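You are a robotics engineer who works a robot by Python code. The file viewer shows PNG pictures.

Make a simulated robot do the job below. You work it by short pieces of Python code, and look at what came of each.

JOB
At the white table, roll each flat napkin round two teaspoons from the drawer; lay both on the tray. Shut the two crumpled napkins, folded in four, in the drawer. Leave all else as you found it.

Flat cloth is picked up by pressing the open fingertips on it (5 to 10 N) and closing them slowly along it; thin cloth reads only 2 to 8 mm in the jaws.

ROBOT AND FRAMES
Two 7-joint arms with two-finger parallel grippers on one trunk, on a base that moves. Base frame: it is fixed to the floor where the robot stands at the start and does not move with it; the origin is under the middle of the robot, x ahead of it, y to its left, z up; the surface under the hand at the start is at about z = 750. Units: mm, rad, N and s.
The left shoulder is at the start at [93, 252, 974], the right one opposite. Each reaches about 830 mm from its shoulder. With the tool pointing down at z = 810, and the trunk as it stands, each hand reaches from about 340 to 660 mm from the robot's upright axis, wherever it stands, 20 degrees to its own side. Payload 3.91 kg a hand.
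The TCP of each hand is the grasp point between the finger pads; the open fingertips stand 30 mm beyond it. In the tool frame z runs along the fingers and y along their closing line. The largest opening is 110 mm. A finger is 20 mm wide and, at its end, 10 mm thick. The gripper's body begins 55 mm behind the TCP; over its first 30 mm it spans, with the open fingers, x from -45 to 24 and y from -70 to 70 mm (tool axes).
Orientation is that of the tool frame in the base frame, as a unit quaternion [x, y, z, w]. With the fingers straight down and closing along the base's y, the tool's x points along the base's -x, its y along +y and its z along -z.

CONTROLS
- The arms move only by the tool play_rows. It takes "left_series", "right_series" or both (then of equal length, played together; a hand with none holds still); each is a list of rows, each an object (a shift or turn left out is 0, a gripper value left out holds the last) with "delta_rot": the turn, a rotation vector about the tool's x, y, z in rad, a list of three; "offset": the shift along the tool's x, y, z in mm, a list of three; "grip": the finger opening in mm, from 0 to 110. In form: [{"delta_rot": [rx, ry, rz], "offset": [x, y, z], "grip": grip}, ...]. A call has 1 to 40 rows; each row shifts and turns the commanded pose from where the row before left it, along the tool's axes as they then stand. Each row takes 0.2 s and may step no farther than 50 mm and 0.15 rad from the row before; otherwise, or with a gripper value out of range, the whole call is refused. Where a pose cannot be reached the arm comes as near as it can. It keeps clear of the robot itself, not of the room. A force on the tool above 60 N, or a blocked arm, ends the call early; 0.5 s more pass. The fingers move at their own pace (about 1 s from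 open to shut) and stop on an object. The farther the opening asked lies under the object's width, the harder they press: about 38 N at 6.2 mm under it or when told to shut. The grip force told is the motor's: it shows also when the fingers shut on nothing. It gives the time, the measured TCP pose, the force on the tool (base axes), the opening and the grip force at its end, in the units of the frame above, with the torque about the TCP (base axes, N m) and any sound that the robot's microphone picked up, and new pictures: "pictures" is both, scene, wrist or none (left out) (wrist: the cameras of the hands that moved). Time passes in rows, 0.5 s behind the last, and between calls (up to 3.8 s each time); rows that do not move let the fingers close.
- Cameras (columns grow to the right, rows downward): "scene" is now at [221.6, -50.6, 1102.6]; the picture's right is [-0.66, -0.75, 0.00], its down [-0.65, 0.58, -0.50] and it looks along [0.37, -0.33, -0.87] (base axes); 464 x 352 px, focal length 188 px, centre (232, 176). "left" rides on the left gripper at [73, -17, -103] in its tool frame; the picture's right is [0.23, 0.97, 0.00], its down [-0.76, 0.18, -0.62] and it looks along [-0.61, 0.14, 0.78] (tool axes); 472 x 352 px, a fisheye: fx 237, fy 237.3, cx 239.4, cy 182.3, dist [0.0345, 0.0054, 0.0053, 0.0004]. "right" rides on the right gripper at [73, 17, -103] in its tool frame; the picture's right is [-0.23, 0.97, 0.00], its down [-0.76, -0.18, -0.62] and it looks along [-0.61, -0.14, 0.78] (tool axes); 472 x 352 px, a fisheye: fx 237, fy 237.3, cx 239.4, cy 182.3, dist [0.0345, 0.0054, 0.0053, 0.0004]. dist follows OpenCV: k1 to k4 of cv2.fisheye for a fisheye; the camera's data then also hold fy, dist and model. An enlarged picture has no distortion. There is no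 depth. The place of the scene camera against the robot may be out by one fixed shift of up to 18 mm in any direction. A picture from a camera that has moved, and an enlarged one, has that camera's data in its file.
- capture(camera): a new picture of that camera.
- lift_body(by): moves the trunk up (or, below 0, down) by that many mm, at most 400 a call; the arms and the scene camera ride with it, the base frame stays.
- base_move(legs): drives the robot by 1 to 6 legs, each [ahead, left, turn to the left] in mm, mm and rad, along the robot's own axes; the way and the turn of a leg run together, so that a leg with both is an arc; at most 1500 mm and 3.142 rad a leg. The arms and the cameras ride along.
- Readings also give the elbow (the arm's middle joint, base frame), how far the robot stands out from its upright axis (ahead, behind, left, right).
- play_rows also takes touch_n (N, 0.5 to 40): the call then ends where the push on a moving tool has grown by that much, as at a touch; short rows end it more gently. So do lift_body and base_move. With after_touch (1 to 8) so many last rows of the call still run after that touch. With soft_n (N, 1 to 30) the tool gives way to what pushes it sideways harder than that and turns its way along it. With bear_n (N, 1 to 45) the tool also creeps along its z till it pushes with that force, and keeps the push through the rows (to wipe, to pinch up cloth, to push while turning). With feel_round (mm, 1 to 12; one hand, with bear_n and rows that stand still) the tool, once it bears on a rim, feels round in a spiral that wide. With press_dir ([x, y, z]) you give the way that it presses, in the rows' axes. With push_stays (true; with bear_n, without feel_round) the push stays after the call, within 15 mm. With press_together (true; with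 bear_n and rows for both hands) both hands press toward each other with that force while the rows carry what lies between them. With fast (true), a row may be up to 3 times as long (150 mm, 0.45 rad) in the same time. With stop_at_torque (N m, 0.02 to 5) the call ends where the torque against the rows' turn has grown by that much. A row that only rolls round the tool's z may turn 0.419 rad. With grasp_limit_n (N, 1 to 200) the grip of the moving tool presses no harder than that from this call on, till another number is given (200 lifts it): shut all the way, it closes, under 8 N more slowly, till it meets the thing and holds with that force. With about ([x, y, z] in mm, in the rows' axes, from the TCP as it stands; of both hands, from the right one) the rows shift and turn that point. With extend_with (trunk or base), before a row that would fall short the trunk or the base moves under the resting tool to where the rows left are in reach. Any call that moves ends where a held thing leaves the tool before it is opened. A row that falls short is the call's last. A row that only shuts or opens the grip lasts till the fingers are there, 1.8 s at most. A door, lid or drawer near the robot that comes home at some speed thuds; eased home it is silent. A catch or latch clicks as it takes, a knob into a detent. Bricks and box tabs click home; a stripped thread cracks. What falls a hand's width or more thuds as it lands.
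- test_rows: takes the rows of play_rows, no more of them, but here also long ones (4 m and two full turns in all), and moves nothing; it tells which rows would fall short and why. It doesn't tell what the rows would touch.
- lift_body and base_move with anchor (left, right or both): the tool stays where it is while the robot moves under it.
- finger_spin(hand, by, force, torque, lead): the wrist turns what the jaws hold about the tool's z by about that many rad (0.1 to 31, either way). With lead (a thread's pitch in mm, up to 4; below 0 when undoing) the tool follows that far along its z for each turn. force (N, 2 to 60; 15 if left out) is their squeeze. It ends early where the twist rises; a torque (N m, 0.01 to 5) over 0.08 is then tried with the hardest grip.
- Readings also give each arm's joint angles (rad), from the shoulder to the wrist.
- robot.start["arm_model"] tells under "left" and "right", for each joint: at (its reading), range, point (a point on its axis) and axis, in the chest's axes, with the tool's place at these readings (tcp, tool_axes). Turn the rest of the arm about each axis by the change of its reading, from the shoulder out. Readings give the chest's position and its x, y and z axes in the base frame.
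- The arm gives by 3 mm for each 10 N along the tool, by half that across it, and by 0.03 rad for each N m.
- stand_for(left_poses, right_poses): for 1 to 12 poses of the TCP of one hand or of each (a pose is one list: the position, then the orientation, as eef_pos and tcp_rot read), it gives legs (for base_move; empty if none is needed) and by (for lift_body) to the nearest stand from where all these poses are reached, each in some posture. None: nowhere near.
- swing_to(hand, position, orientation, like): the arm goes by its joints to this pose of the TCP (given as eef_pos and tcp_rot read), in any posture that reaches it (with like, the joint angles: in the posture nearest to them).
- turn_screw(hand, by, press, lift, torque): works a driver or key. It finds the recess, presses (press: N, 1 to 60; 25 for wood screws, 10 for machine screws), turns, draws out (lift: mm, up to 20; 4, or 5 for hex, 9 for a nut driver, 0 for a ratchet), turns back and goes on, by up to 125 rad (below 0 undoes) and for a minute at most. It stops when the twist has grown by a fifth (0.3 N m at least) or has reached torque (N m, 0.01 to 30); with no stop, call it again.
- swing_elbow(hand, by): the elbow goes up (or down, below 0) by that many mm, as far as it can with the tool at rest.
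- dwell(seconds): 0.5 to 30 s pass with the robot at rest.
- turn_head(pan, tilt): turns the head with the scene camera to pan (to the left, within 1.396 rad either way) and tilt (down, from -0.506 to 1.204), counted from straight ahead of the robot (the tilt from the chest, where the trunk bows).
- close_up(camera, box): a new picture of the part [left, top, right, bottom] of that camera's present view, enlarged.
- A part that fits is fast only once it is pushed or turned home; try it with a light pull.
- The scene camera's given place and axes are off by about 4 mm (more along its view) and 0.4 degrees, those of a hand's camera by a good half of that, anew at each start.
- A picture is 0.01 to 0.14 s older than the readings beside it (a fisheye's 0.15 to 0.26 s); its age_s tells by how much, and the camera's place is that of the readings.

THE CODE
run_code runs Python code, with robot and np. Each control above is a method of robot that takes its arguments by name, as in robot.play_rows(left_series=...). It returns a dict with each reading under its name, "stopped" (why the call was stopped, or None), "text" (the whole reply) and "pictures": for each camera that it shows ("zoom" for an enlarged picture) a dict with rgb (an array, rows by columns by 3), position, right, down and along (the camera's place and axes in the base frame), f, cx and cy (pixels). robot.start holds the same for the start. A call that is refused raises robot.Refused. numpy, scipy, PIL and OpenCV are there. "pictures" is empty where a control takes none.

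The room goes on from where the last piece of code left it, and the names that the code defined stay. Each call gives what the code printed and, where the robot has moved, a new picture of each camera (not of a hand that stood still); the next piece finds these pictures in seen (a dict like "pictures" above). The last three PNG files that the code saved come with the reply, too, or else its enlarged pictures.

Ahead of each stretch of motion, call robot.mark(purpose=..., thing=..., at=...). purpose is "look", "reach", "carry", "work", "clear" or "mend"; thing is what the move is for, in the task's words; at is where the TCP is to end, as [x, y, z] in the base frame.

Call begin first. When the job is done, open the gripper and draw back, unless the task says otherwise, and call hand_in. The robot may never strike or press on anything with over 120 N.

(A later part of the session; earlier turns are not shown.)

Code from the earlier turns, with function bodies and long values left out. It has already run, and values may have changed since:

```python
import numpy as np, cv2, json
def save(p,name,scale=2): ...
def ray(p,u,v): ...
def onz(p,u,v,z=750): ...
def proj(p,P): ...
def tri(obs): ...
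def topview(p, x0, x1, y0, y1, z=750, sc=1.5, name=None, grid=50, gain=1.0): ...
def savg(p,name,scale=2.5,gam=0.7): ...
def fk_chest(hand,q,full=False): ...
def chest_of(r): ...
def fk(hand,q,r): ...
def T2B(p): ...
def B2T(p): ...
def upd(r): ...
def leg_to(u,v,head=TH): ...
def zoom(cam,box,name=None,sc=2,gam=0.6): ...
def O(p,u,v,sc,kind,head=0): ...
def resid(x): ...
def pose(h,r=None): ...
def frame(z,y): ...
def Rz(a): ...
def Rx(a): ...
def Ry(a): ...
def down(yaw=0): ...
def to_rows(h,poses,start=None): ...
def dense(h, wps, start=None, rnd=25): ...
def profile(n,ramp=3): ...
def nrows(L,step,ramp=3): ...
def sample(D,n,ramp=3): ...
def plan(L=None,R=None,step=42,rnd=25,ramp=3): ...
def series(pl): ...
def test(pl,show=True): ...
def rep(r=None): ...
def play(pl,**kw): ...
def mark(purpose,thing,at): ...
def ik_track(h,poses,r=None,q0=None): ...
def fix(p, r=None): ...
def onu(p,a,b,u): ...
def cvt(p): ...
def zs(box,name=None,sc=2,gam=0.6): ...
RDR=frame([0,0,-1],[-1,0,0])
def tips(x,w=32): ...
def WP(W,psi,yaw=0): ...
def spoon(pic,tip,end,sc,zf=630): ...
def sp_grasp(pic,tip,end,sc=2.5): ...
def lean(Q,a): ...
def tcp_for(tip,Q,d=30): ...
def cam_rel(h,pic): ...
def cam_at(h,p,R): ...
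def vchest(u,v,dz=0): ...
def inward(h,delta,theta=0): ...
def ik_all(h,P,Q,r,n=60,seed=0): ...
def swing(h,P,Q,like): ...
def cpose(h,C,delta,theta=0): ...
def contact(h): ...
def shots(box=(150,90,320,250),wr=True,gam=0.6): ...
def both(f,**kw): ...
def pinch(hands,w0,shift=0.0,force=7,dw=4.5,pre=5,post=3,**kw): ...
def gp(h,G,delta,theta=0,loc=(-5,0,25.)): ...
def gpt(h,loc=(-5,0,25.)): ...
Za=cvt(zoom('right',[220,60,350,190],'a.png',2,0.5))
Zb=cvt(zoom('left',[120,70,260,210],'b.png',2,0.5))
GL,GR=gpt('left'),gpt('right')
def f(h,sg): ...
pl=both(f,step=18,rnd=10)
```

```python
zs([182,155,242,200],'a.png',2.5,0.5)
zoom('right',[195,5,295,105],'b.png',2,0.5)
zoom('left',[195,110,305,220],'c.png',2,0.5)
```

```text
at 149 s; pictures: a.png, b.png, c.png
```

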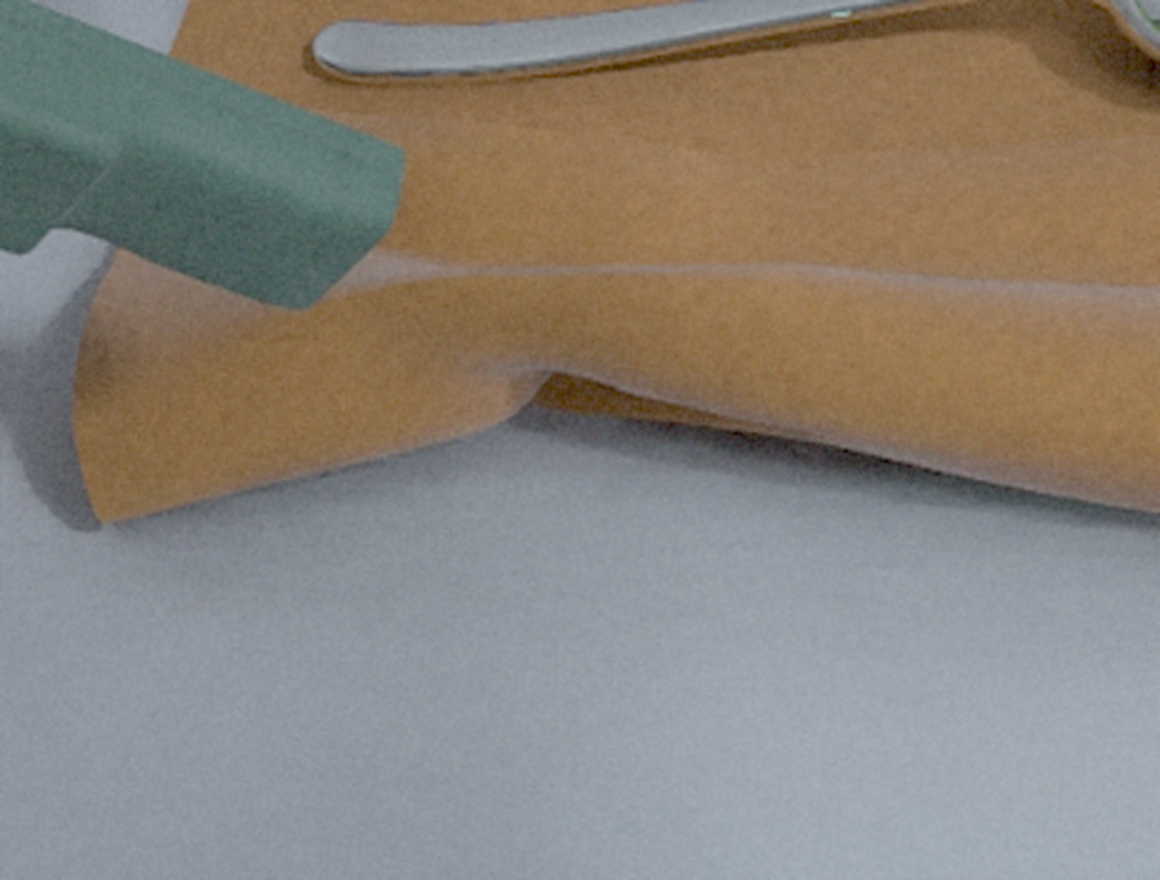

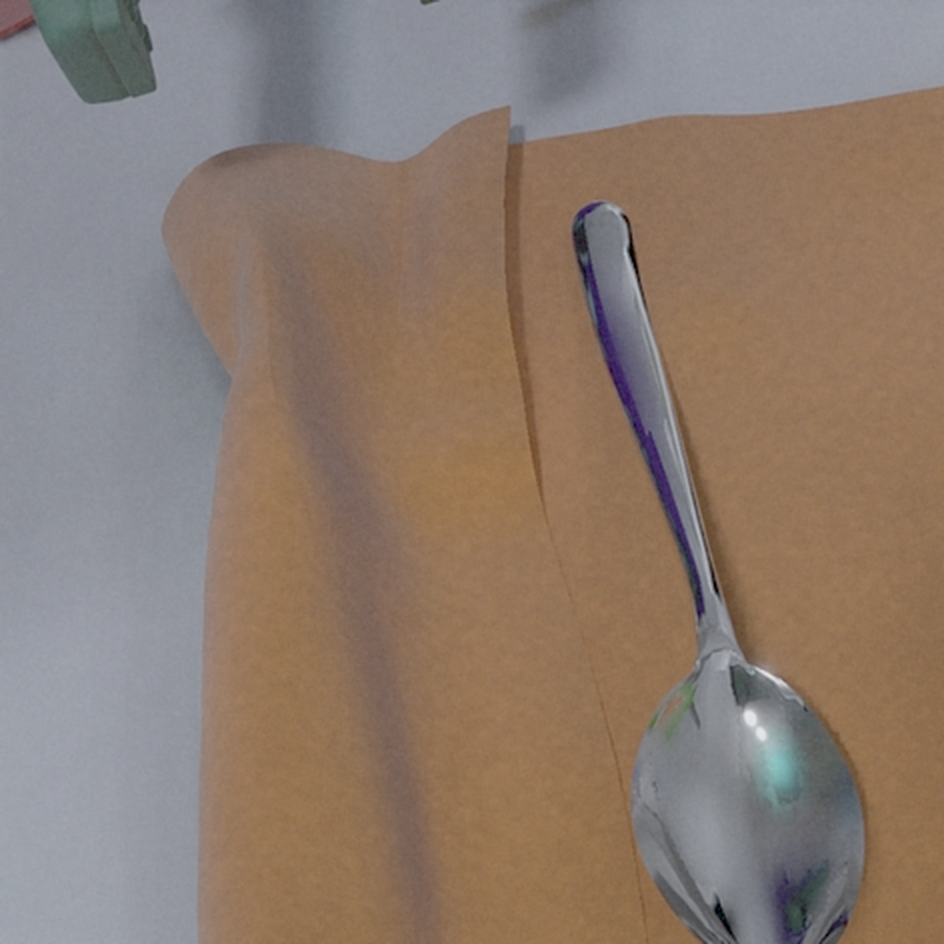

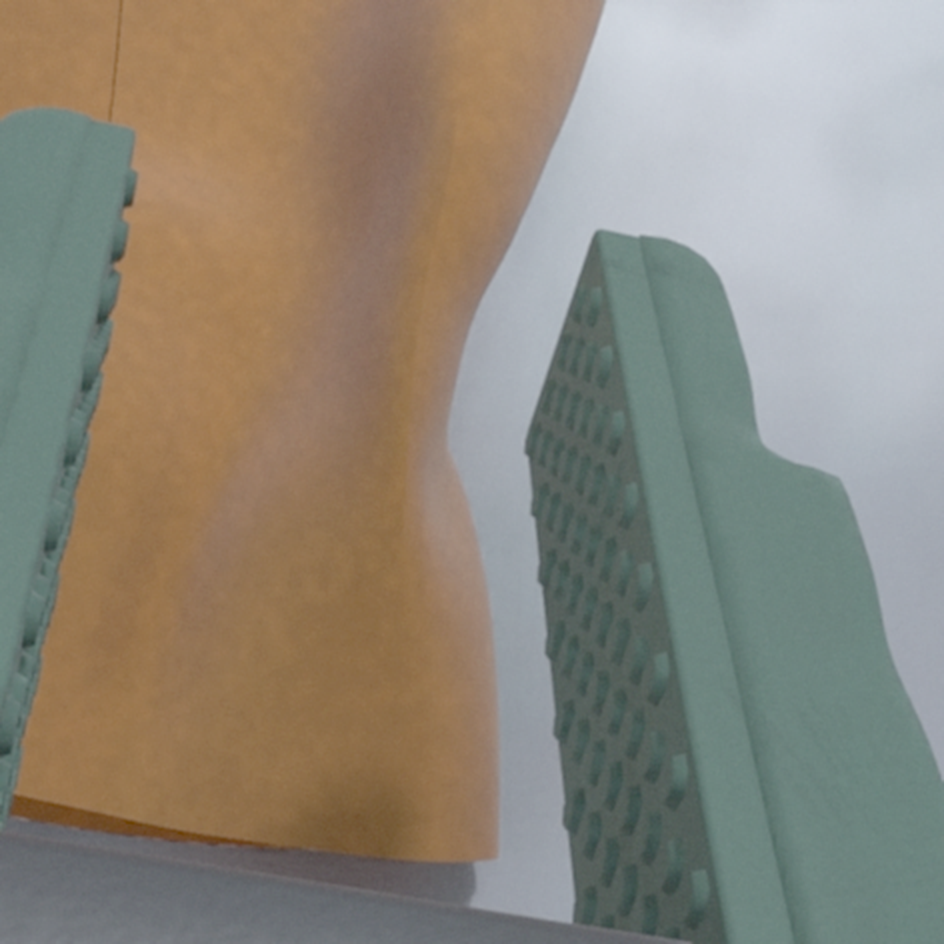

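```python
Za=cvt(zoom('right',[195,5,295,105]))
for nm,(a,b) in {'corner':(510,106),'edge2':(505,270),'edge3':(545,510),'side':(522,142),'Bend':(600,202)}.items():
    print(nm,[onz(Za,a/2,b/2,z).round(0) for z in (755,759,763,767)])
Zb=cvt(zoom('left',[130,110,270,230],'a.png',2,0.5))
Zc=cvt(zoom('right',[190,110,310,200],'b.png',2,0.5))
```

```text
corner [array([ 443., -174.,  755.]), array([ 443., -179.,  759.]), array([ 442., -185.,  763.]), array([ 442., -191.,  767.])]
edge2 [array([ 438., -205.,  755.]), array([ 437., -210.,  759.]), array([ 437., -216.,  763.]), array([ 437., -221.,  767.])]
edge3 [array([ 437., -250.,  755.]), array([ 436., -255.,  759.]), array([ 436., -259.,  763.]), array([ 436., -263.,  767.])]
side [array([ 444., -182.,  755.]), array([ 443., -187.,  759.]), array([ 443., -193.,  763.]), array([ 443., -198.,  767.])]
Bend [array([ 453., -198.,  755.]), array([ 453., -203.,  759.]), array([ 452., -208.,  763.]), array([ 451., -213.,  767.])]
at 149 s; pictures: a.png, b.png
```

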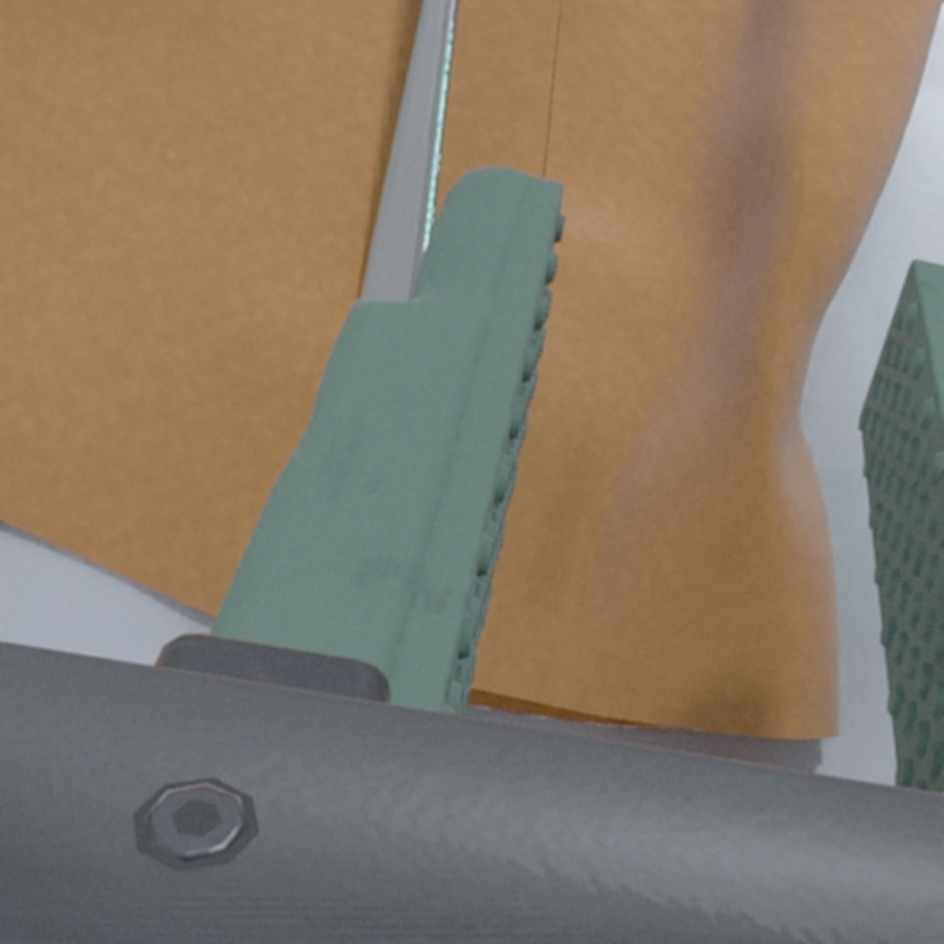

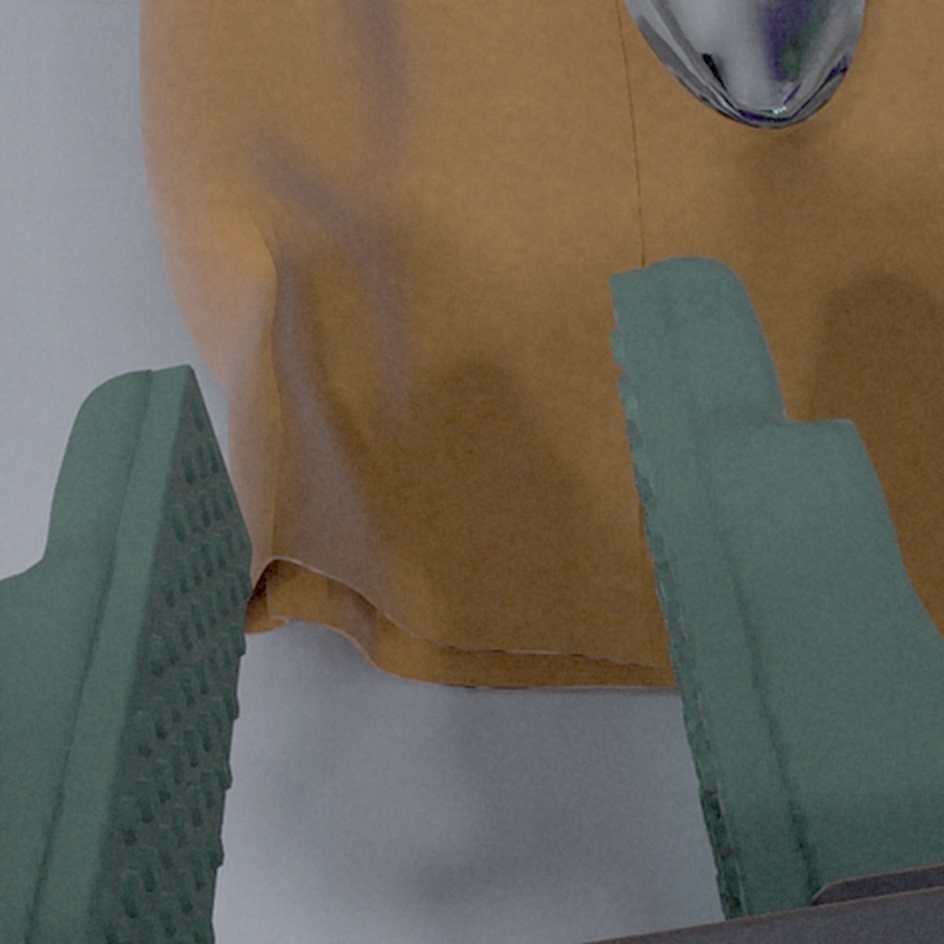

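```python
pl=plan(L=[(*cpose('left',[430,-186,778],38,-3),24),(*cpose('left',[430,-186,758.5],38,-3),24)],step=14,rnd=10)
mark("mend","orange napkin's flap",pl['left'][-1][0])
r=play(pl)
r=pinch(['left'],24,shift=-10,force=3,pre=3,dw=6,post=2); rep(); print(contact('left'))
c=contact('left')
r=play(plan(L=[(*cpose('left',c+[-4,0,12],38,-3),0),(*cpose('left',c+[-16,0,30],38,-8),0)],step=14,rnd=8)); rep()
shots((160,115,310,225))
```

```text
t 152.4 stopped None
left [ 418.8 -168.4  783.1] z [ 0.03 -0.79 -0.62] y [-1.    0.   -0.05] F [-0.7  0.5  3. ] open 1.6 gf 38.3 q [ 1.97  0.96 -1.49  1.99 -1.17  0.76 -0.83] elb [231. 229. 924.]
right [ 410.  -401.6  819.9] z [ 0.    0.81 -0.59] y [1.   0.   0.01] F [-1.   0.5 -0.1] open 34.2 gf 0.0 q [ 2.01  1.02 -1.45  2.02 -1.05  0.82 -0.85] elb [ 217. -796.  937.]
>> left joints allow a turn about the tool's z of: [2.269, -4.887]
[ 419.99842091 -185.78588334  756.72748991]
t 153.7 stopped None
left [ 400.6 -167.9  812.9] z [ 0.09 -0.79 -0.61] y [-0.99 -0.01 -0.14] F [-1.1  0.2  1.3] open 1.6 gf 38.0 q [ 2.02  1.02 -1.48  2.12 -1.27  0.72 -0.74] elb [218. 242. 937.]
right [ 410.  -401.6  819.9] z [ 0.    0.81 -0.59] y [1.   0.   0.01] F [-0.8  0.7 -0.2] open 34.2 gf 0.2 q [ 2.01  1.02 -1.45  2.02 -1.05  0.82 -0.85] elb [ 217. -796.  937.]
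>> left joints allow a turn about the tool's z of: [2.269, -4.887]
at 154 s; pictures: scene, left, a.png, b.png
```

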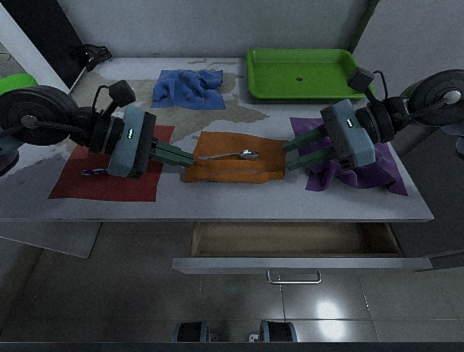

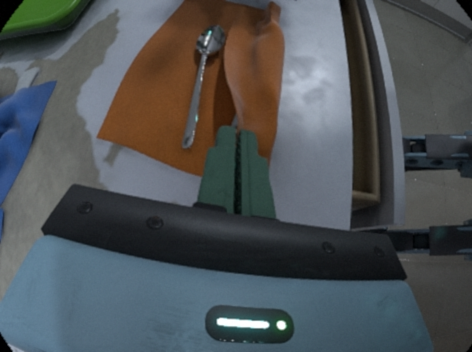

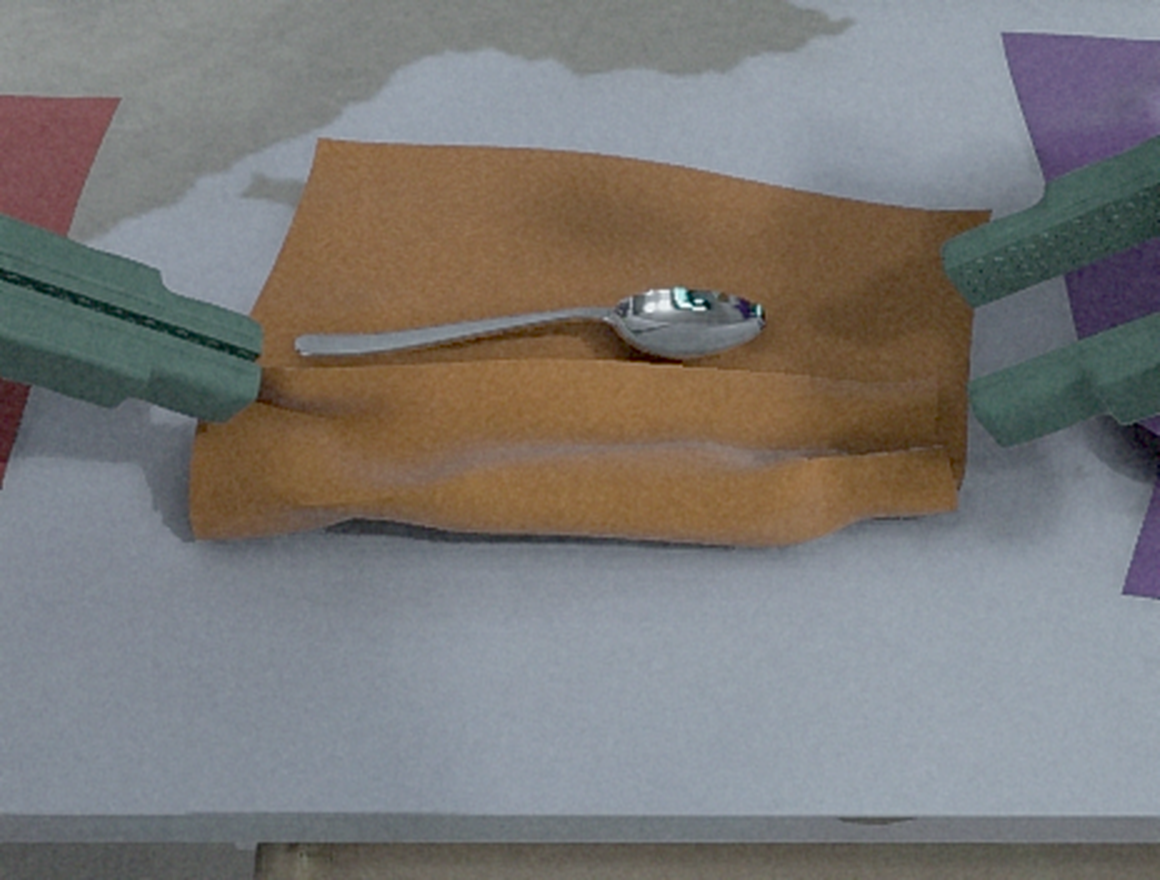

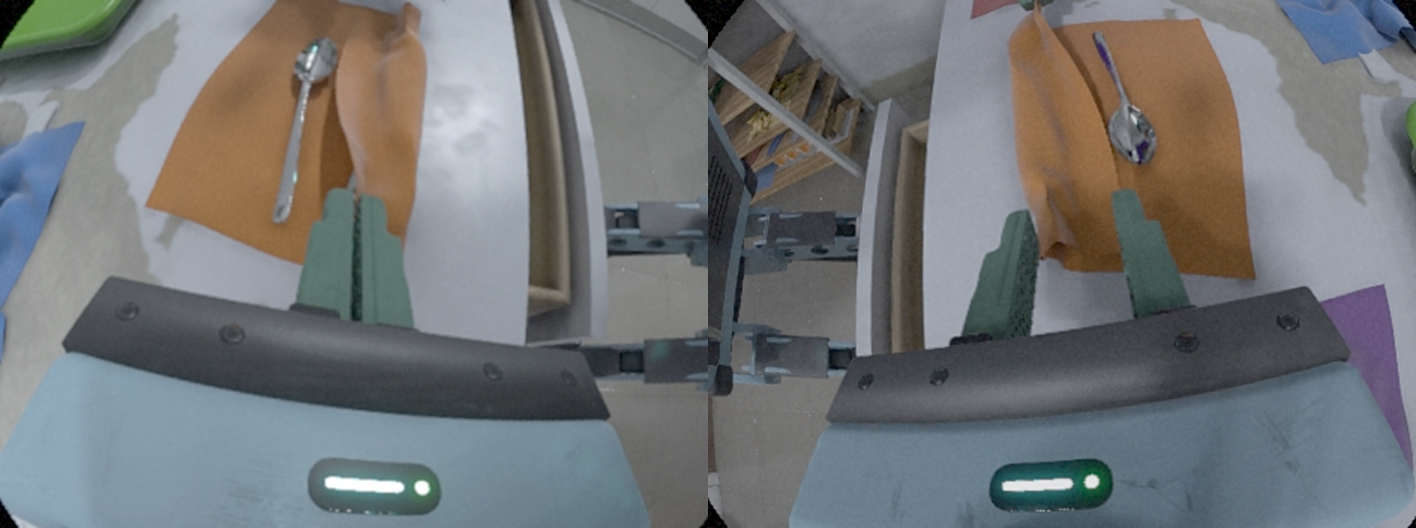

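```python
mark("mend","orange napkin's flap",cpose('left',[362,-184,797],38,-15)[0])
r=play(plan(L=[(*cpose('left',[385,-185,800],38,-12),0),(*cpose('left',[362,-184,797],38,-15),0)],step=14,rnd=8)); rep()
shots((160,115,310,225))
Zc=cvt(zoom('right',[190,70,310,200],'c.png',2,0.5))
```

```text
t 155.2 stopped None
left [ 355.2 -165.9  821.8] z [ 0.15 -0.79 -0.6 ] y [-0.97  0.01 -0.26] F [-0.7  0.1  1.2] open 1.6 gf 38.3 q [ 2.02  1.12 -1.49  2.33 -1.48  0.64 -0.61] elb [190. 261. 943.]
right [ 409.9 -401.5  819.9] z [ 0.    0.81 -0.59] y [1.   0.   0.01] F [-1.   0.6 -0.2] open 34.2 gf 0.1 q [ 2.01  1.02 -1.45  2.02 -1.05  0.82 -0.85] elb [ 217. -796.  937.]
>> left joints allow a turn about the tool's z of: [2.443, -4.538]
at 155 s; pictures: scene, left, a.png, b.png, c.png
```

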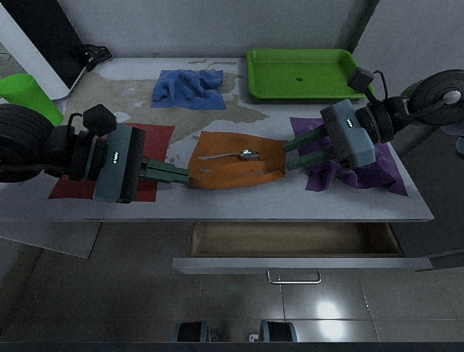

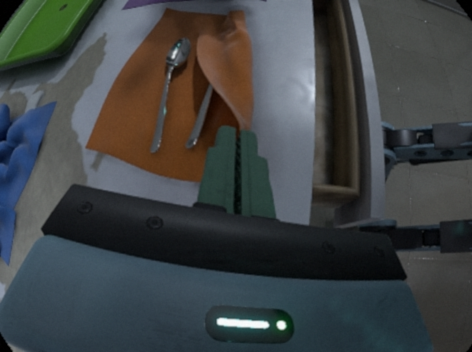

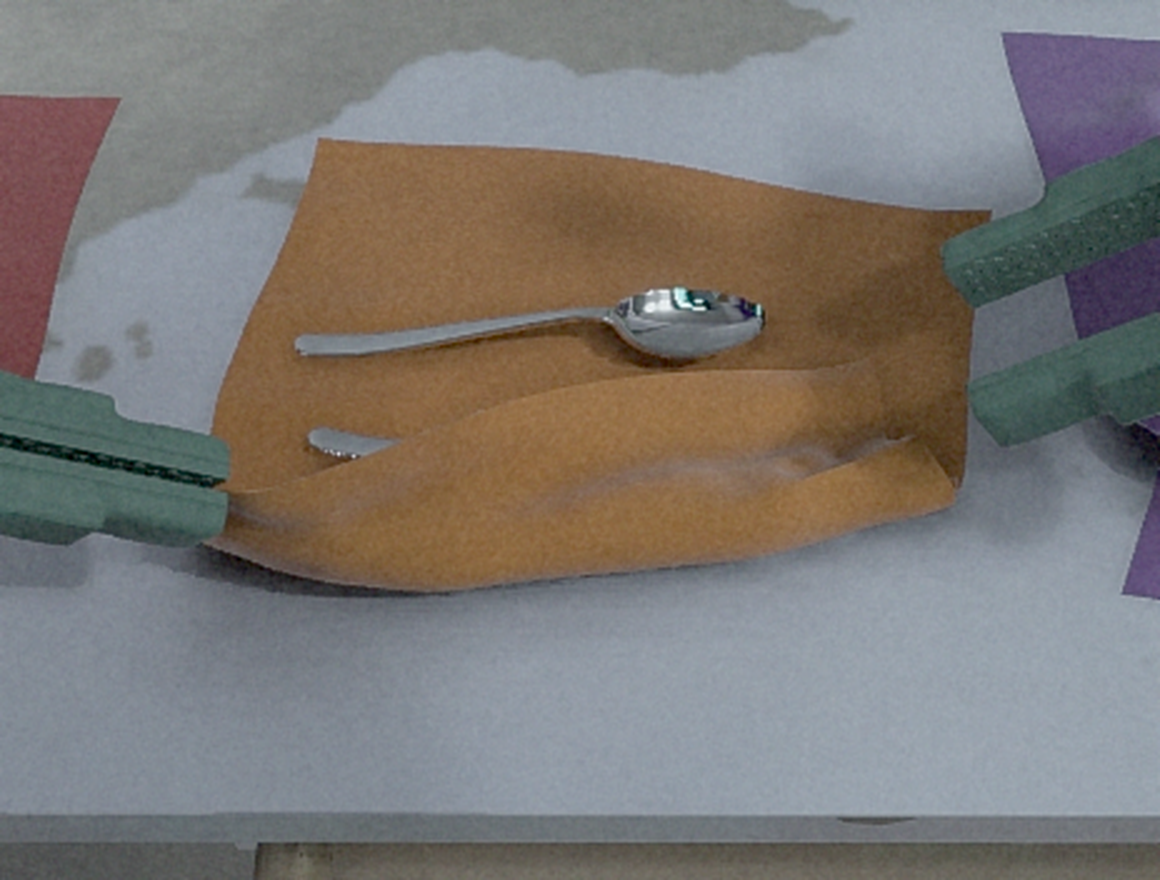

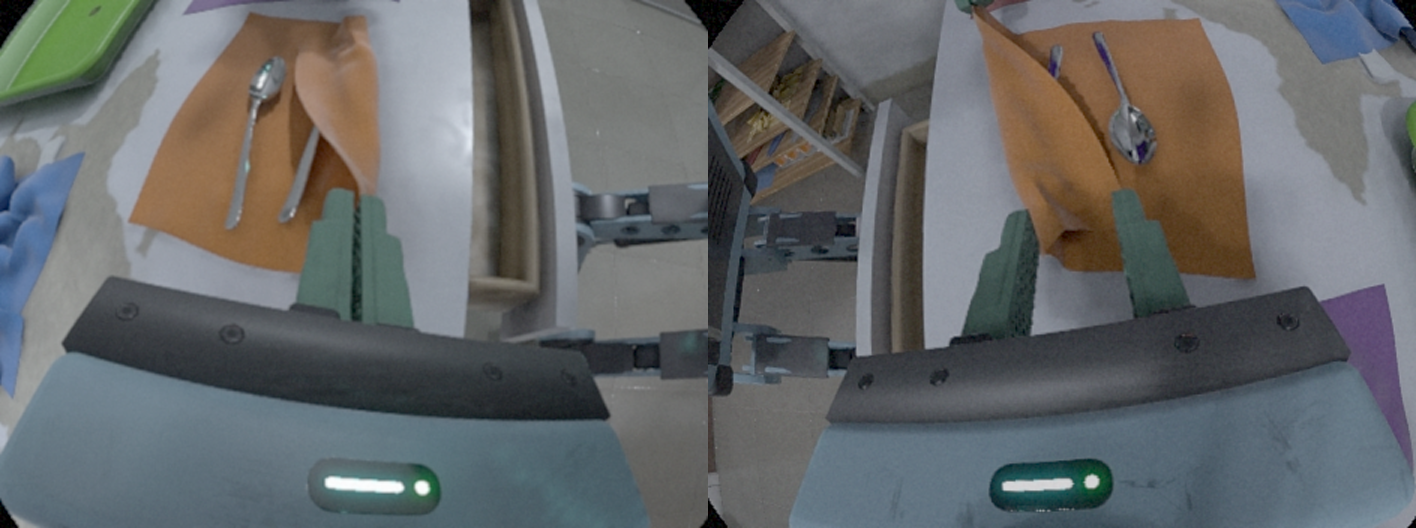

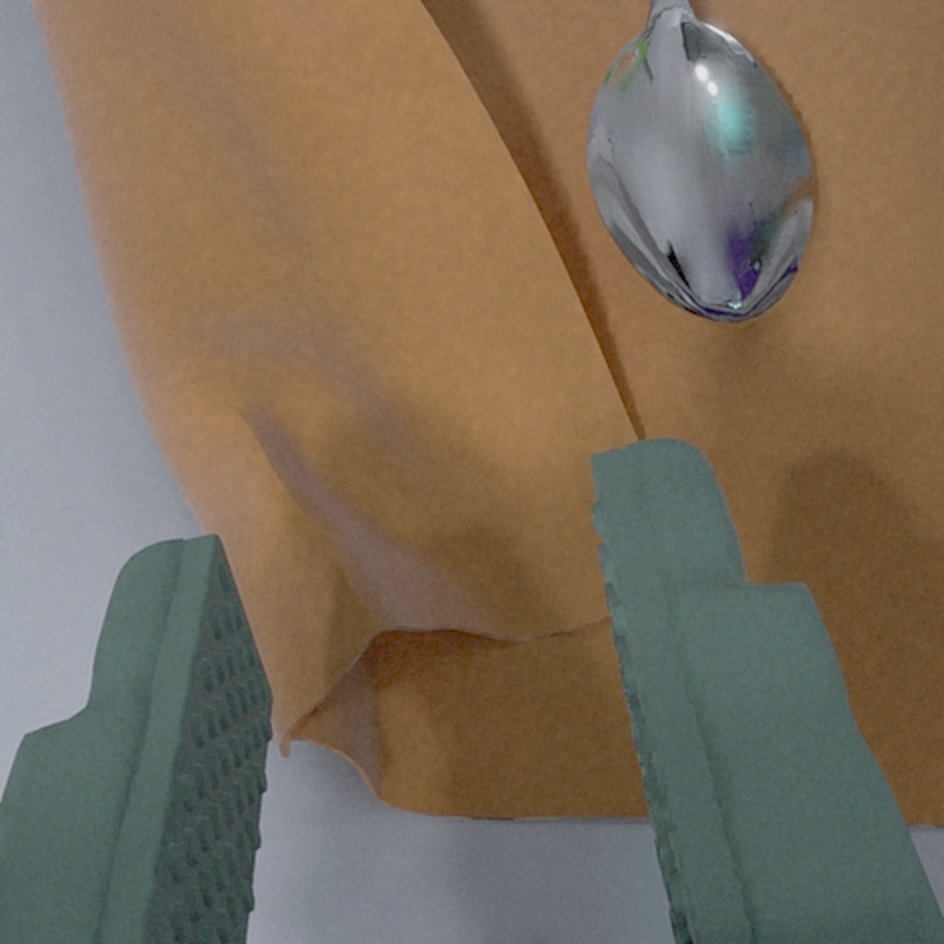

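```python
for nm,(a,b) in {'edge':(640,440),'edge2':(560,260),'side':(600,622),'side2':(530,640)}.items():
    print(nm,[onz(Zc,a/2,b/2,z).round(0) for z in (755,759,763)])
pl=plan(R=[(*cpose('right',[432,-360,776],40,0),24),(*cpose('right',[432,-355,758],40,0),24)],step=14,rnd=10)
mark("mend","orange napkin's flap",pl['right'][-1][0])
r=play(pl)
r=pinch(['right'],24,shift=-10,force=3,pre=3,dw=6,post=2); rep(); print(contact('right'))
c=contact('right')
r=play(plan(R=[(*cpose('right',c+[-4,0,12],40,-3),0),(*cpose('right',c+[-18,-3,30],40,-8),0)],step=14,rnd=8)); rep()
shots((160,115,310,225))
```

```text
edge [array([ 439., -344.,  755.]), array([ 439., -346.,  759.]), array([ 438., -348.,  763.])]
edge2 [array([ 433., -315.,  755.]), array([ 433., -318.,  759.]), array([ 433., -321.,  763.])]
side [array([ 430., -367.,  755.]), array([ 430., -369.,  759.]), array([ 430., -371.,  763.])]
side2 [array([ 421., -368.,  755.]), array([ 421., -370.,  759.]), array([ 421., -371.,  763.])]
t 159.2 stopped None
left [ 355.2 -166.   821.9] z [ 0.15 -0.79 -0.6 ] y [-0.97  0.01 -0.26] F [-1.   0.   1.4] open 1.6 gf 37.8 q [ 2.02  1.12 -1.49  2.33 -1.48  0.64 -0.61] elb [190. 261. 943.]
right [ 421.9 -371.7  781. ] z [ 0.    0.77 -0.64] y [ 1. -0. -0.] F [-0.1  0.5  3.6] open 1.6 gf 38.3 q [ 1.99  0.89 -1.51  1.95 -1.18  0.79 -0.76] elb [ 246. -771.  925.]
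>> right joints allow a turn about the tool's z of: [4.712, -2.269]
[ 421.87372138 -355.00356546  754.12625615]
t 160.8 stopped None
left [ 355.4 -165.9  821.8] z [ 0.15 -0.79 -0.6 ] y [-0.97  0.01 -0.26] F [-1.   0.4  1.4] open 1.6 gf 38.2 q [ 2.02  1.12 -1.49  2.33 -1.48  0.64 -0.61] elb [190. 261. 943.]
right [ 399.8 -374.4  809.9] z [ 0.09  0.76 -0.64] y [0.99 0.01 0.14] F [-0.7  0.5 -0.2] open 1.6 gf 38.4 q [ 2.05  0.97 -1.51  2.12 -1.34  0.74 -0.65] elb [ 230. -787.  941.]
>> right joints allow a turn about the tool's z of: [4.887, -2.269]
at 162 s; pictures: scene, right, a.png, b.png
```

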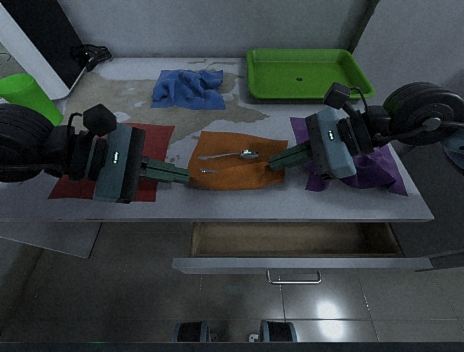

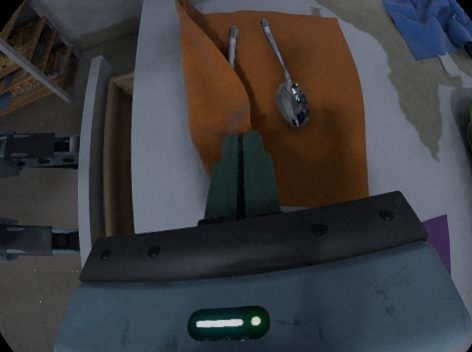

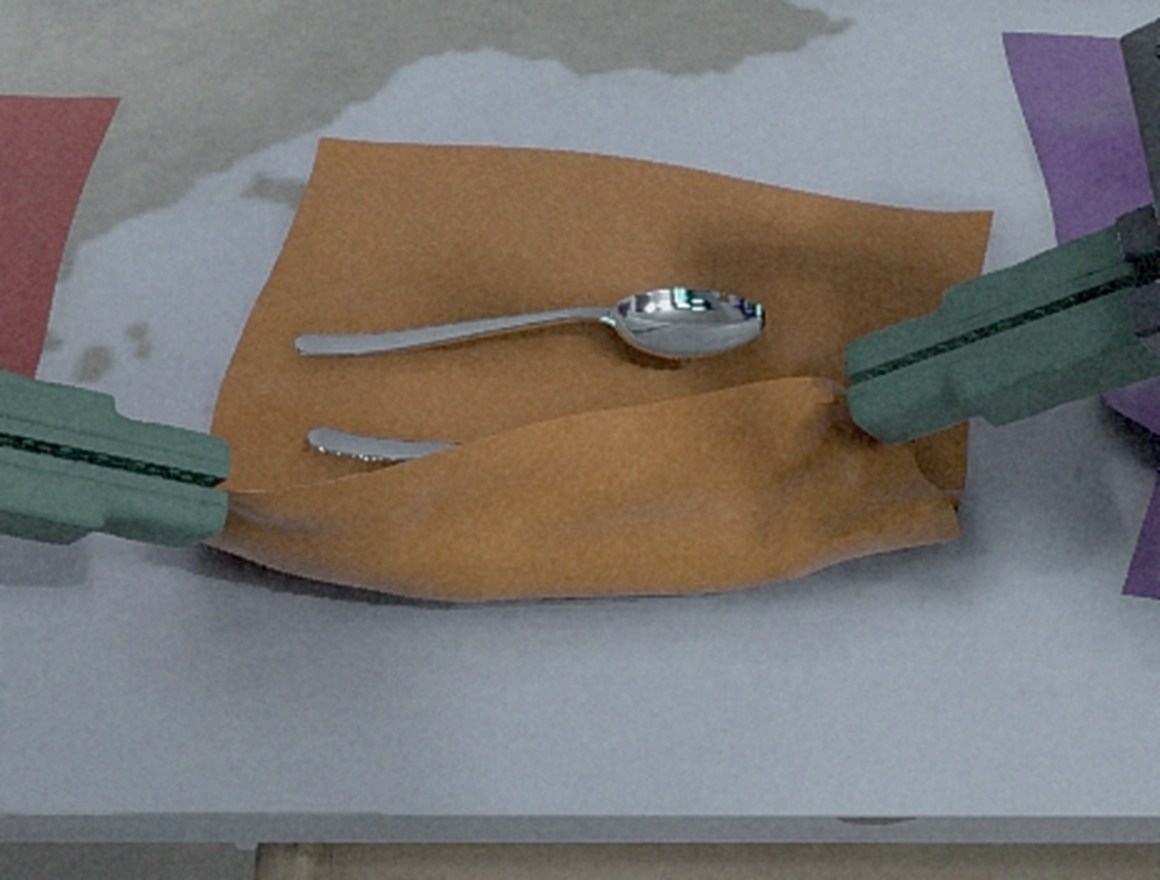

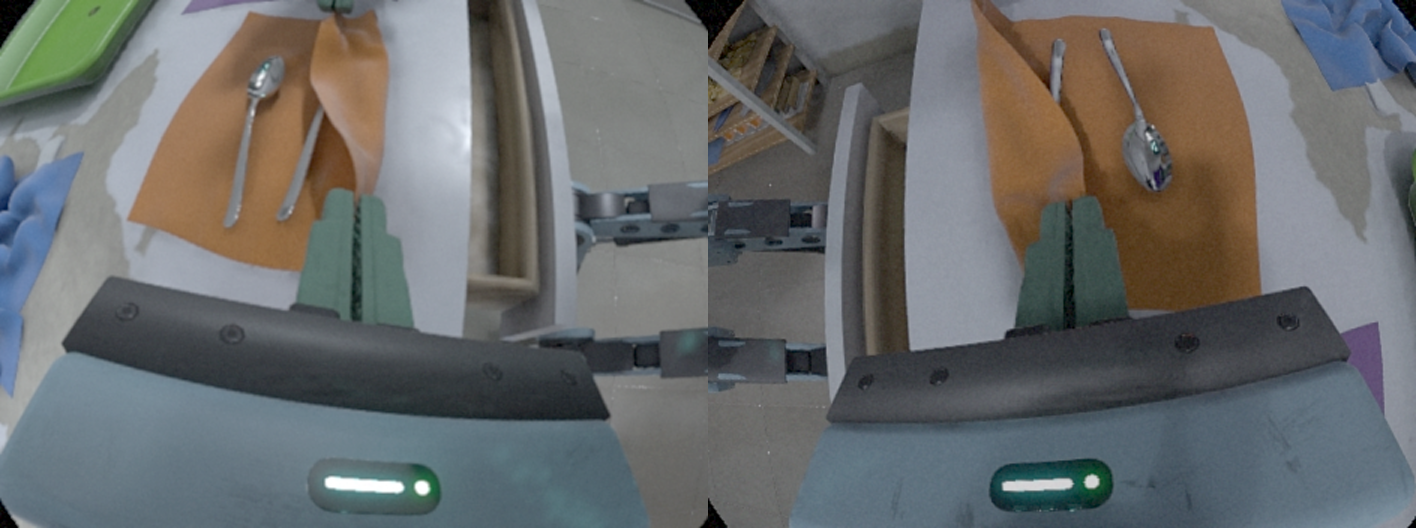

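```python
pl=plan(L=[(*cpose('left',[354,-180,790],38,-12),0),(*cpose('left',[347,-176,774],38,-6),0),(*cpose('left',[343,-174,760],38,0),0)],
        R=[(*cpose('right',[365,-360,793],40,-12),0),(*cpose('right',[330,-363,778],40,-8),0),(*cpose('right',[313,-364,760],40,0),0)],step=16,rnd=10)
mark("mend","orange napkin's flap, laid flat",pl['right'][-1][0])
if 'every row' in test(pl)['text']:
    r=play(pl); rep()
    shots((160,115,310,235))
    Zs=zs([165,120,305,230]); topview(Zs,280,560,-430,-140,z=756,sc=3.6,gain=1.7,name='c.png',grid=25)
```

```text
every row is in reach
t 164.3 stopped None
left [ 342.1 -157.2  786.8] z [ 0.   -0.79 -0.61] y [-1. -0.  0.] F [-1.2  0.4  1.6] open 1.6 gf 38.2 q [ 1.94  1.11 -1.5   2.26 -1.27  0.71 -0.67] elb [189. 260. 929.]
right [ 312.7 -380.6  786.4] z [ 0.01  0.77 -0.64] y [ 1. -0.  0.] F [-0.8  0.6 -0.1] open 1.6 gf 37.5 q [ 2.    1.09 -1.58  2.36 -1.43  0.68 -0.47] elb [ 195. -811.  936.]
>> left joints allow a turn about the tool's z of: [2.269, -4.538]
>> right joints allow a turn about the tool's z of: [3.491, -2.443]
at 164 s; pictures: scene, right, left, a.png, b.png, c.png
```

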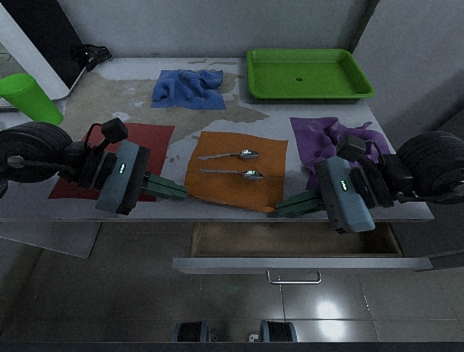

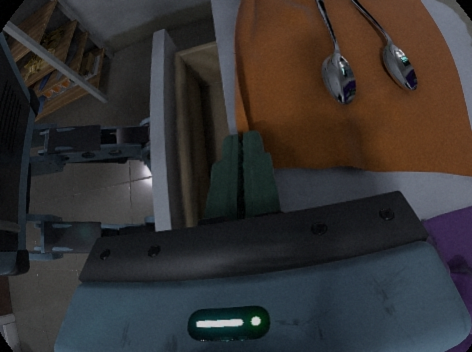

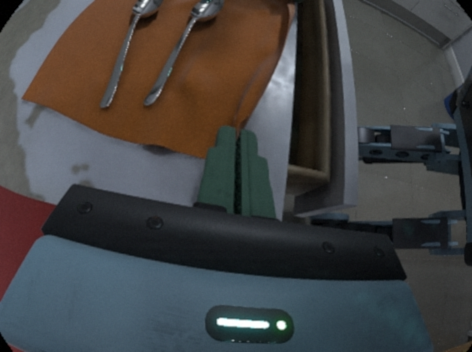

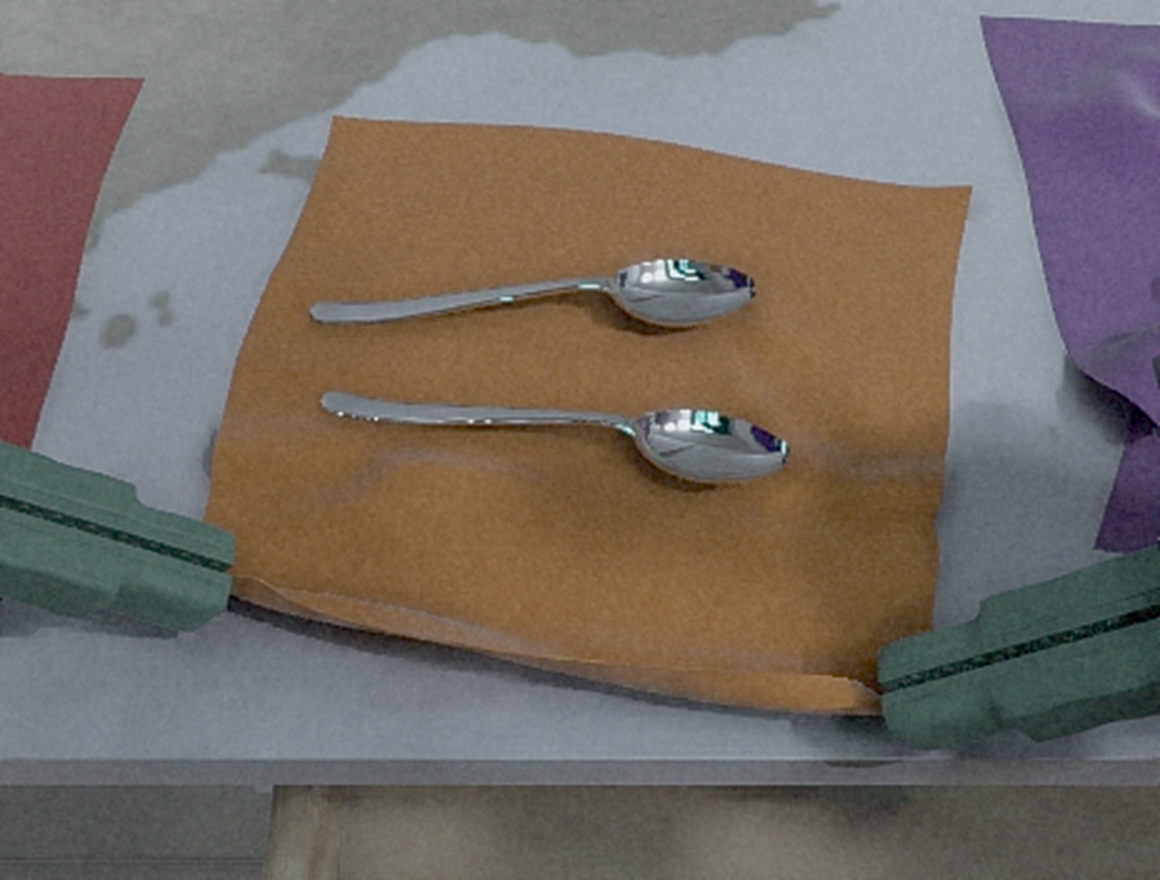

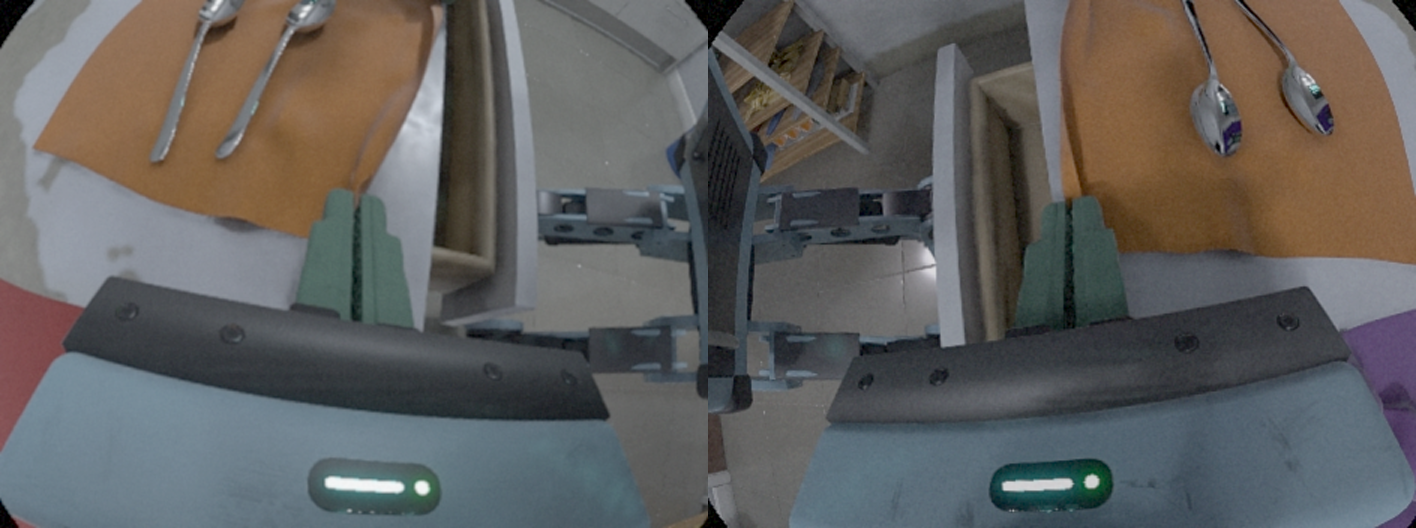

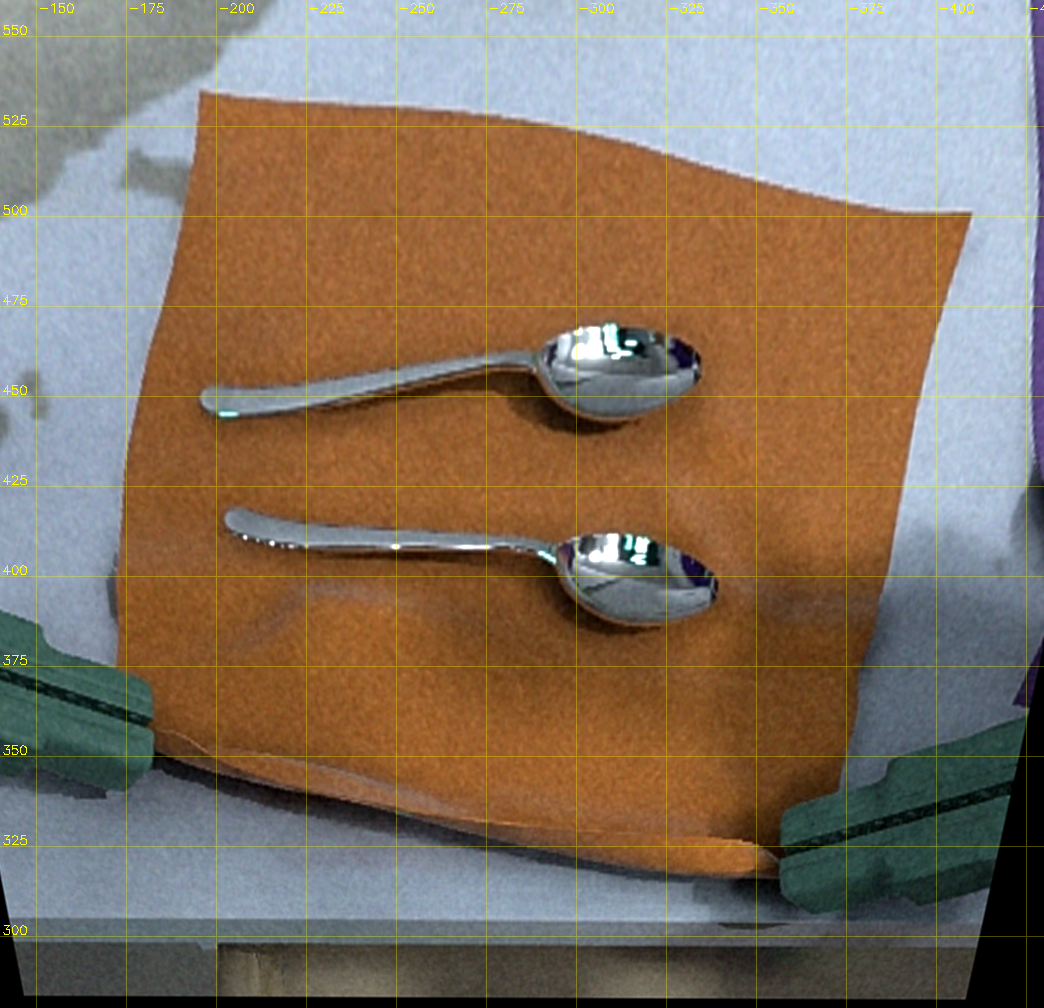

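```python
def sp2(pic,tip,end,sc=1,z0=753):
    a=onz(pic,tip[0]/sc,tip[1]/sc,z0+13); b=onz(pic,end[0]/sc,end[1]/sc,z0+3); d=(b-a)[:2]; L=np.linalg.norm(d); d/=L
    g=a[:2]+62.5*d; yaw=np.arctan2(d[1],d[0])-np.pi/2
    print('tip',a.round(1),'end',b.round(1),'L',L.round(1),'grasp',g.round(1),'yaw',yaw.round(3)); return g,yaw
Zs=zs([160,115,310,235])
gA,yA=sp2(Zs,(788,456),(320,400),2.5); gB,yB=sp2(Zs,(756,291),(310,312),2.5)
QA=Rz(yA)@RDR
pL,RL=pose('left'); pR,RR_=pose('right')
cl,cr=contact('left'),contact('right')
pl=plan(L=[(*cpose('left',cl+[-3,2,25],42),22),([gA[0]-20,gA[1]+45,835],Rz(yA)@inward('left',68),22),([gA[0]-2,gA[1],822],QA,22)],
        R=[(*cpose('right',cr+[-3,-2,28],40),22),(*cpose('right',[420,-410,805],40),28),(*cpose('right',[478,-415,800],40),28)],step=34,rnd=18)
for h in pl: pl[h]=[(*pose(h),22)]+pl[h]
mark("mend","teaspoon on the orange napkin",pl['left'][-1][0])
if 'every row' in test(pl)['text']:
    r=play(pl,pictures='both'); rep()
    PL=cvt(r['pictures']['left']); savg(PL,'c.png',2.5,0.6)
    zs([160,115,310,235],'a.png',2)
```

```text
tip [ 388.6 -337.5  766. ] end [ 415.2 -202.   756. ] L 138.0 grasp [ 400.7 -276.1] yaw -0.194
tip [ 448.1 -333.3  766. ] end [ 448.4 -196.   756. ] L 137.3 grasp [ 448.2 -270.8] yaw -0.002
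every row is in reach
t 167.5 stopped None
left [ 399.6 -276.5  821.6] z [-0.  0. -1.] y [-0.98  0.19  0.  ] F [-1.1  0.1  0.8] open 21.6 gf 0.1 q [ 2.42  0.24 -1.69  1.75 -1.39  1.47 -0.28] elb [ 345.   26. 1038.]
right [ 478.7 -431.3  826.2] z [-0.01  0.77 -0.64] y [ 1.    0.01 -0.01] F [-0.9  0.5  0. ] open 27.6 gf 0.0 q [ 2.05  0.92 -1.43  1.72 -0.98  1.02 -0.97] elb [ 243. -775.  942.]
>> left joints allow a turn about the tool's z of: [2.618, -3.491]
>> right joints allow a turn about the tool's z of: [4.712, -2.094]
at 168 s; pictures: scene, right, left, c.png, a.png
```

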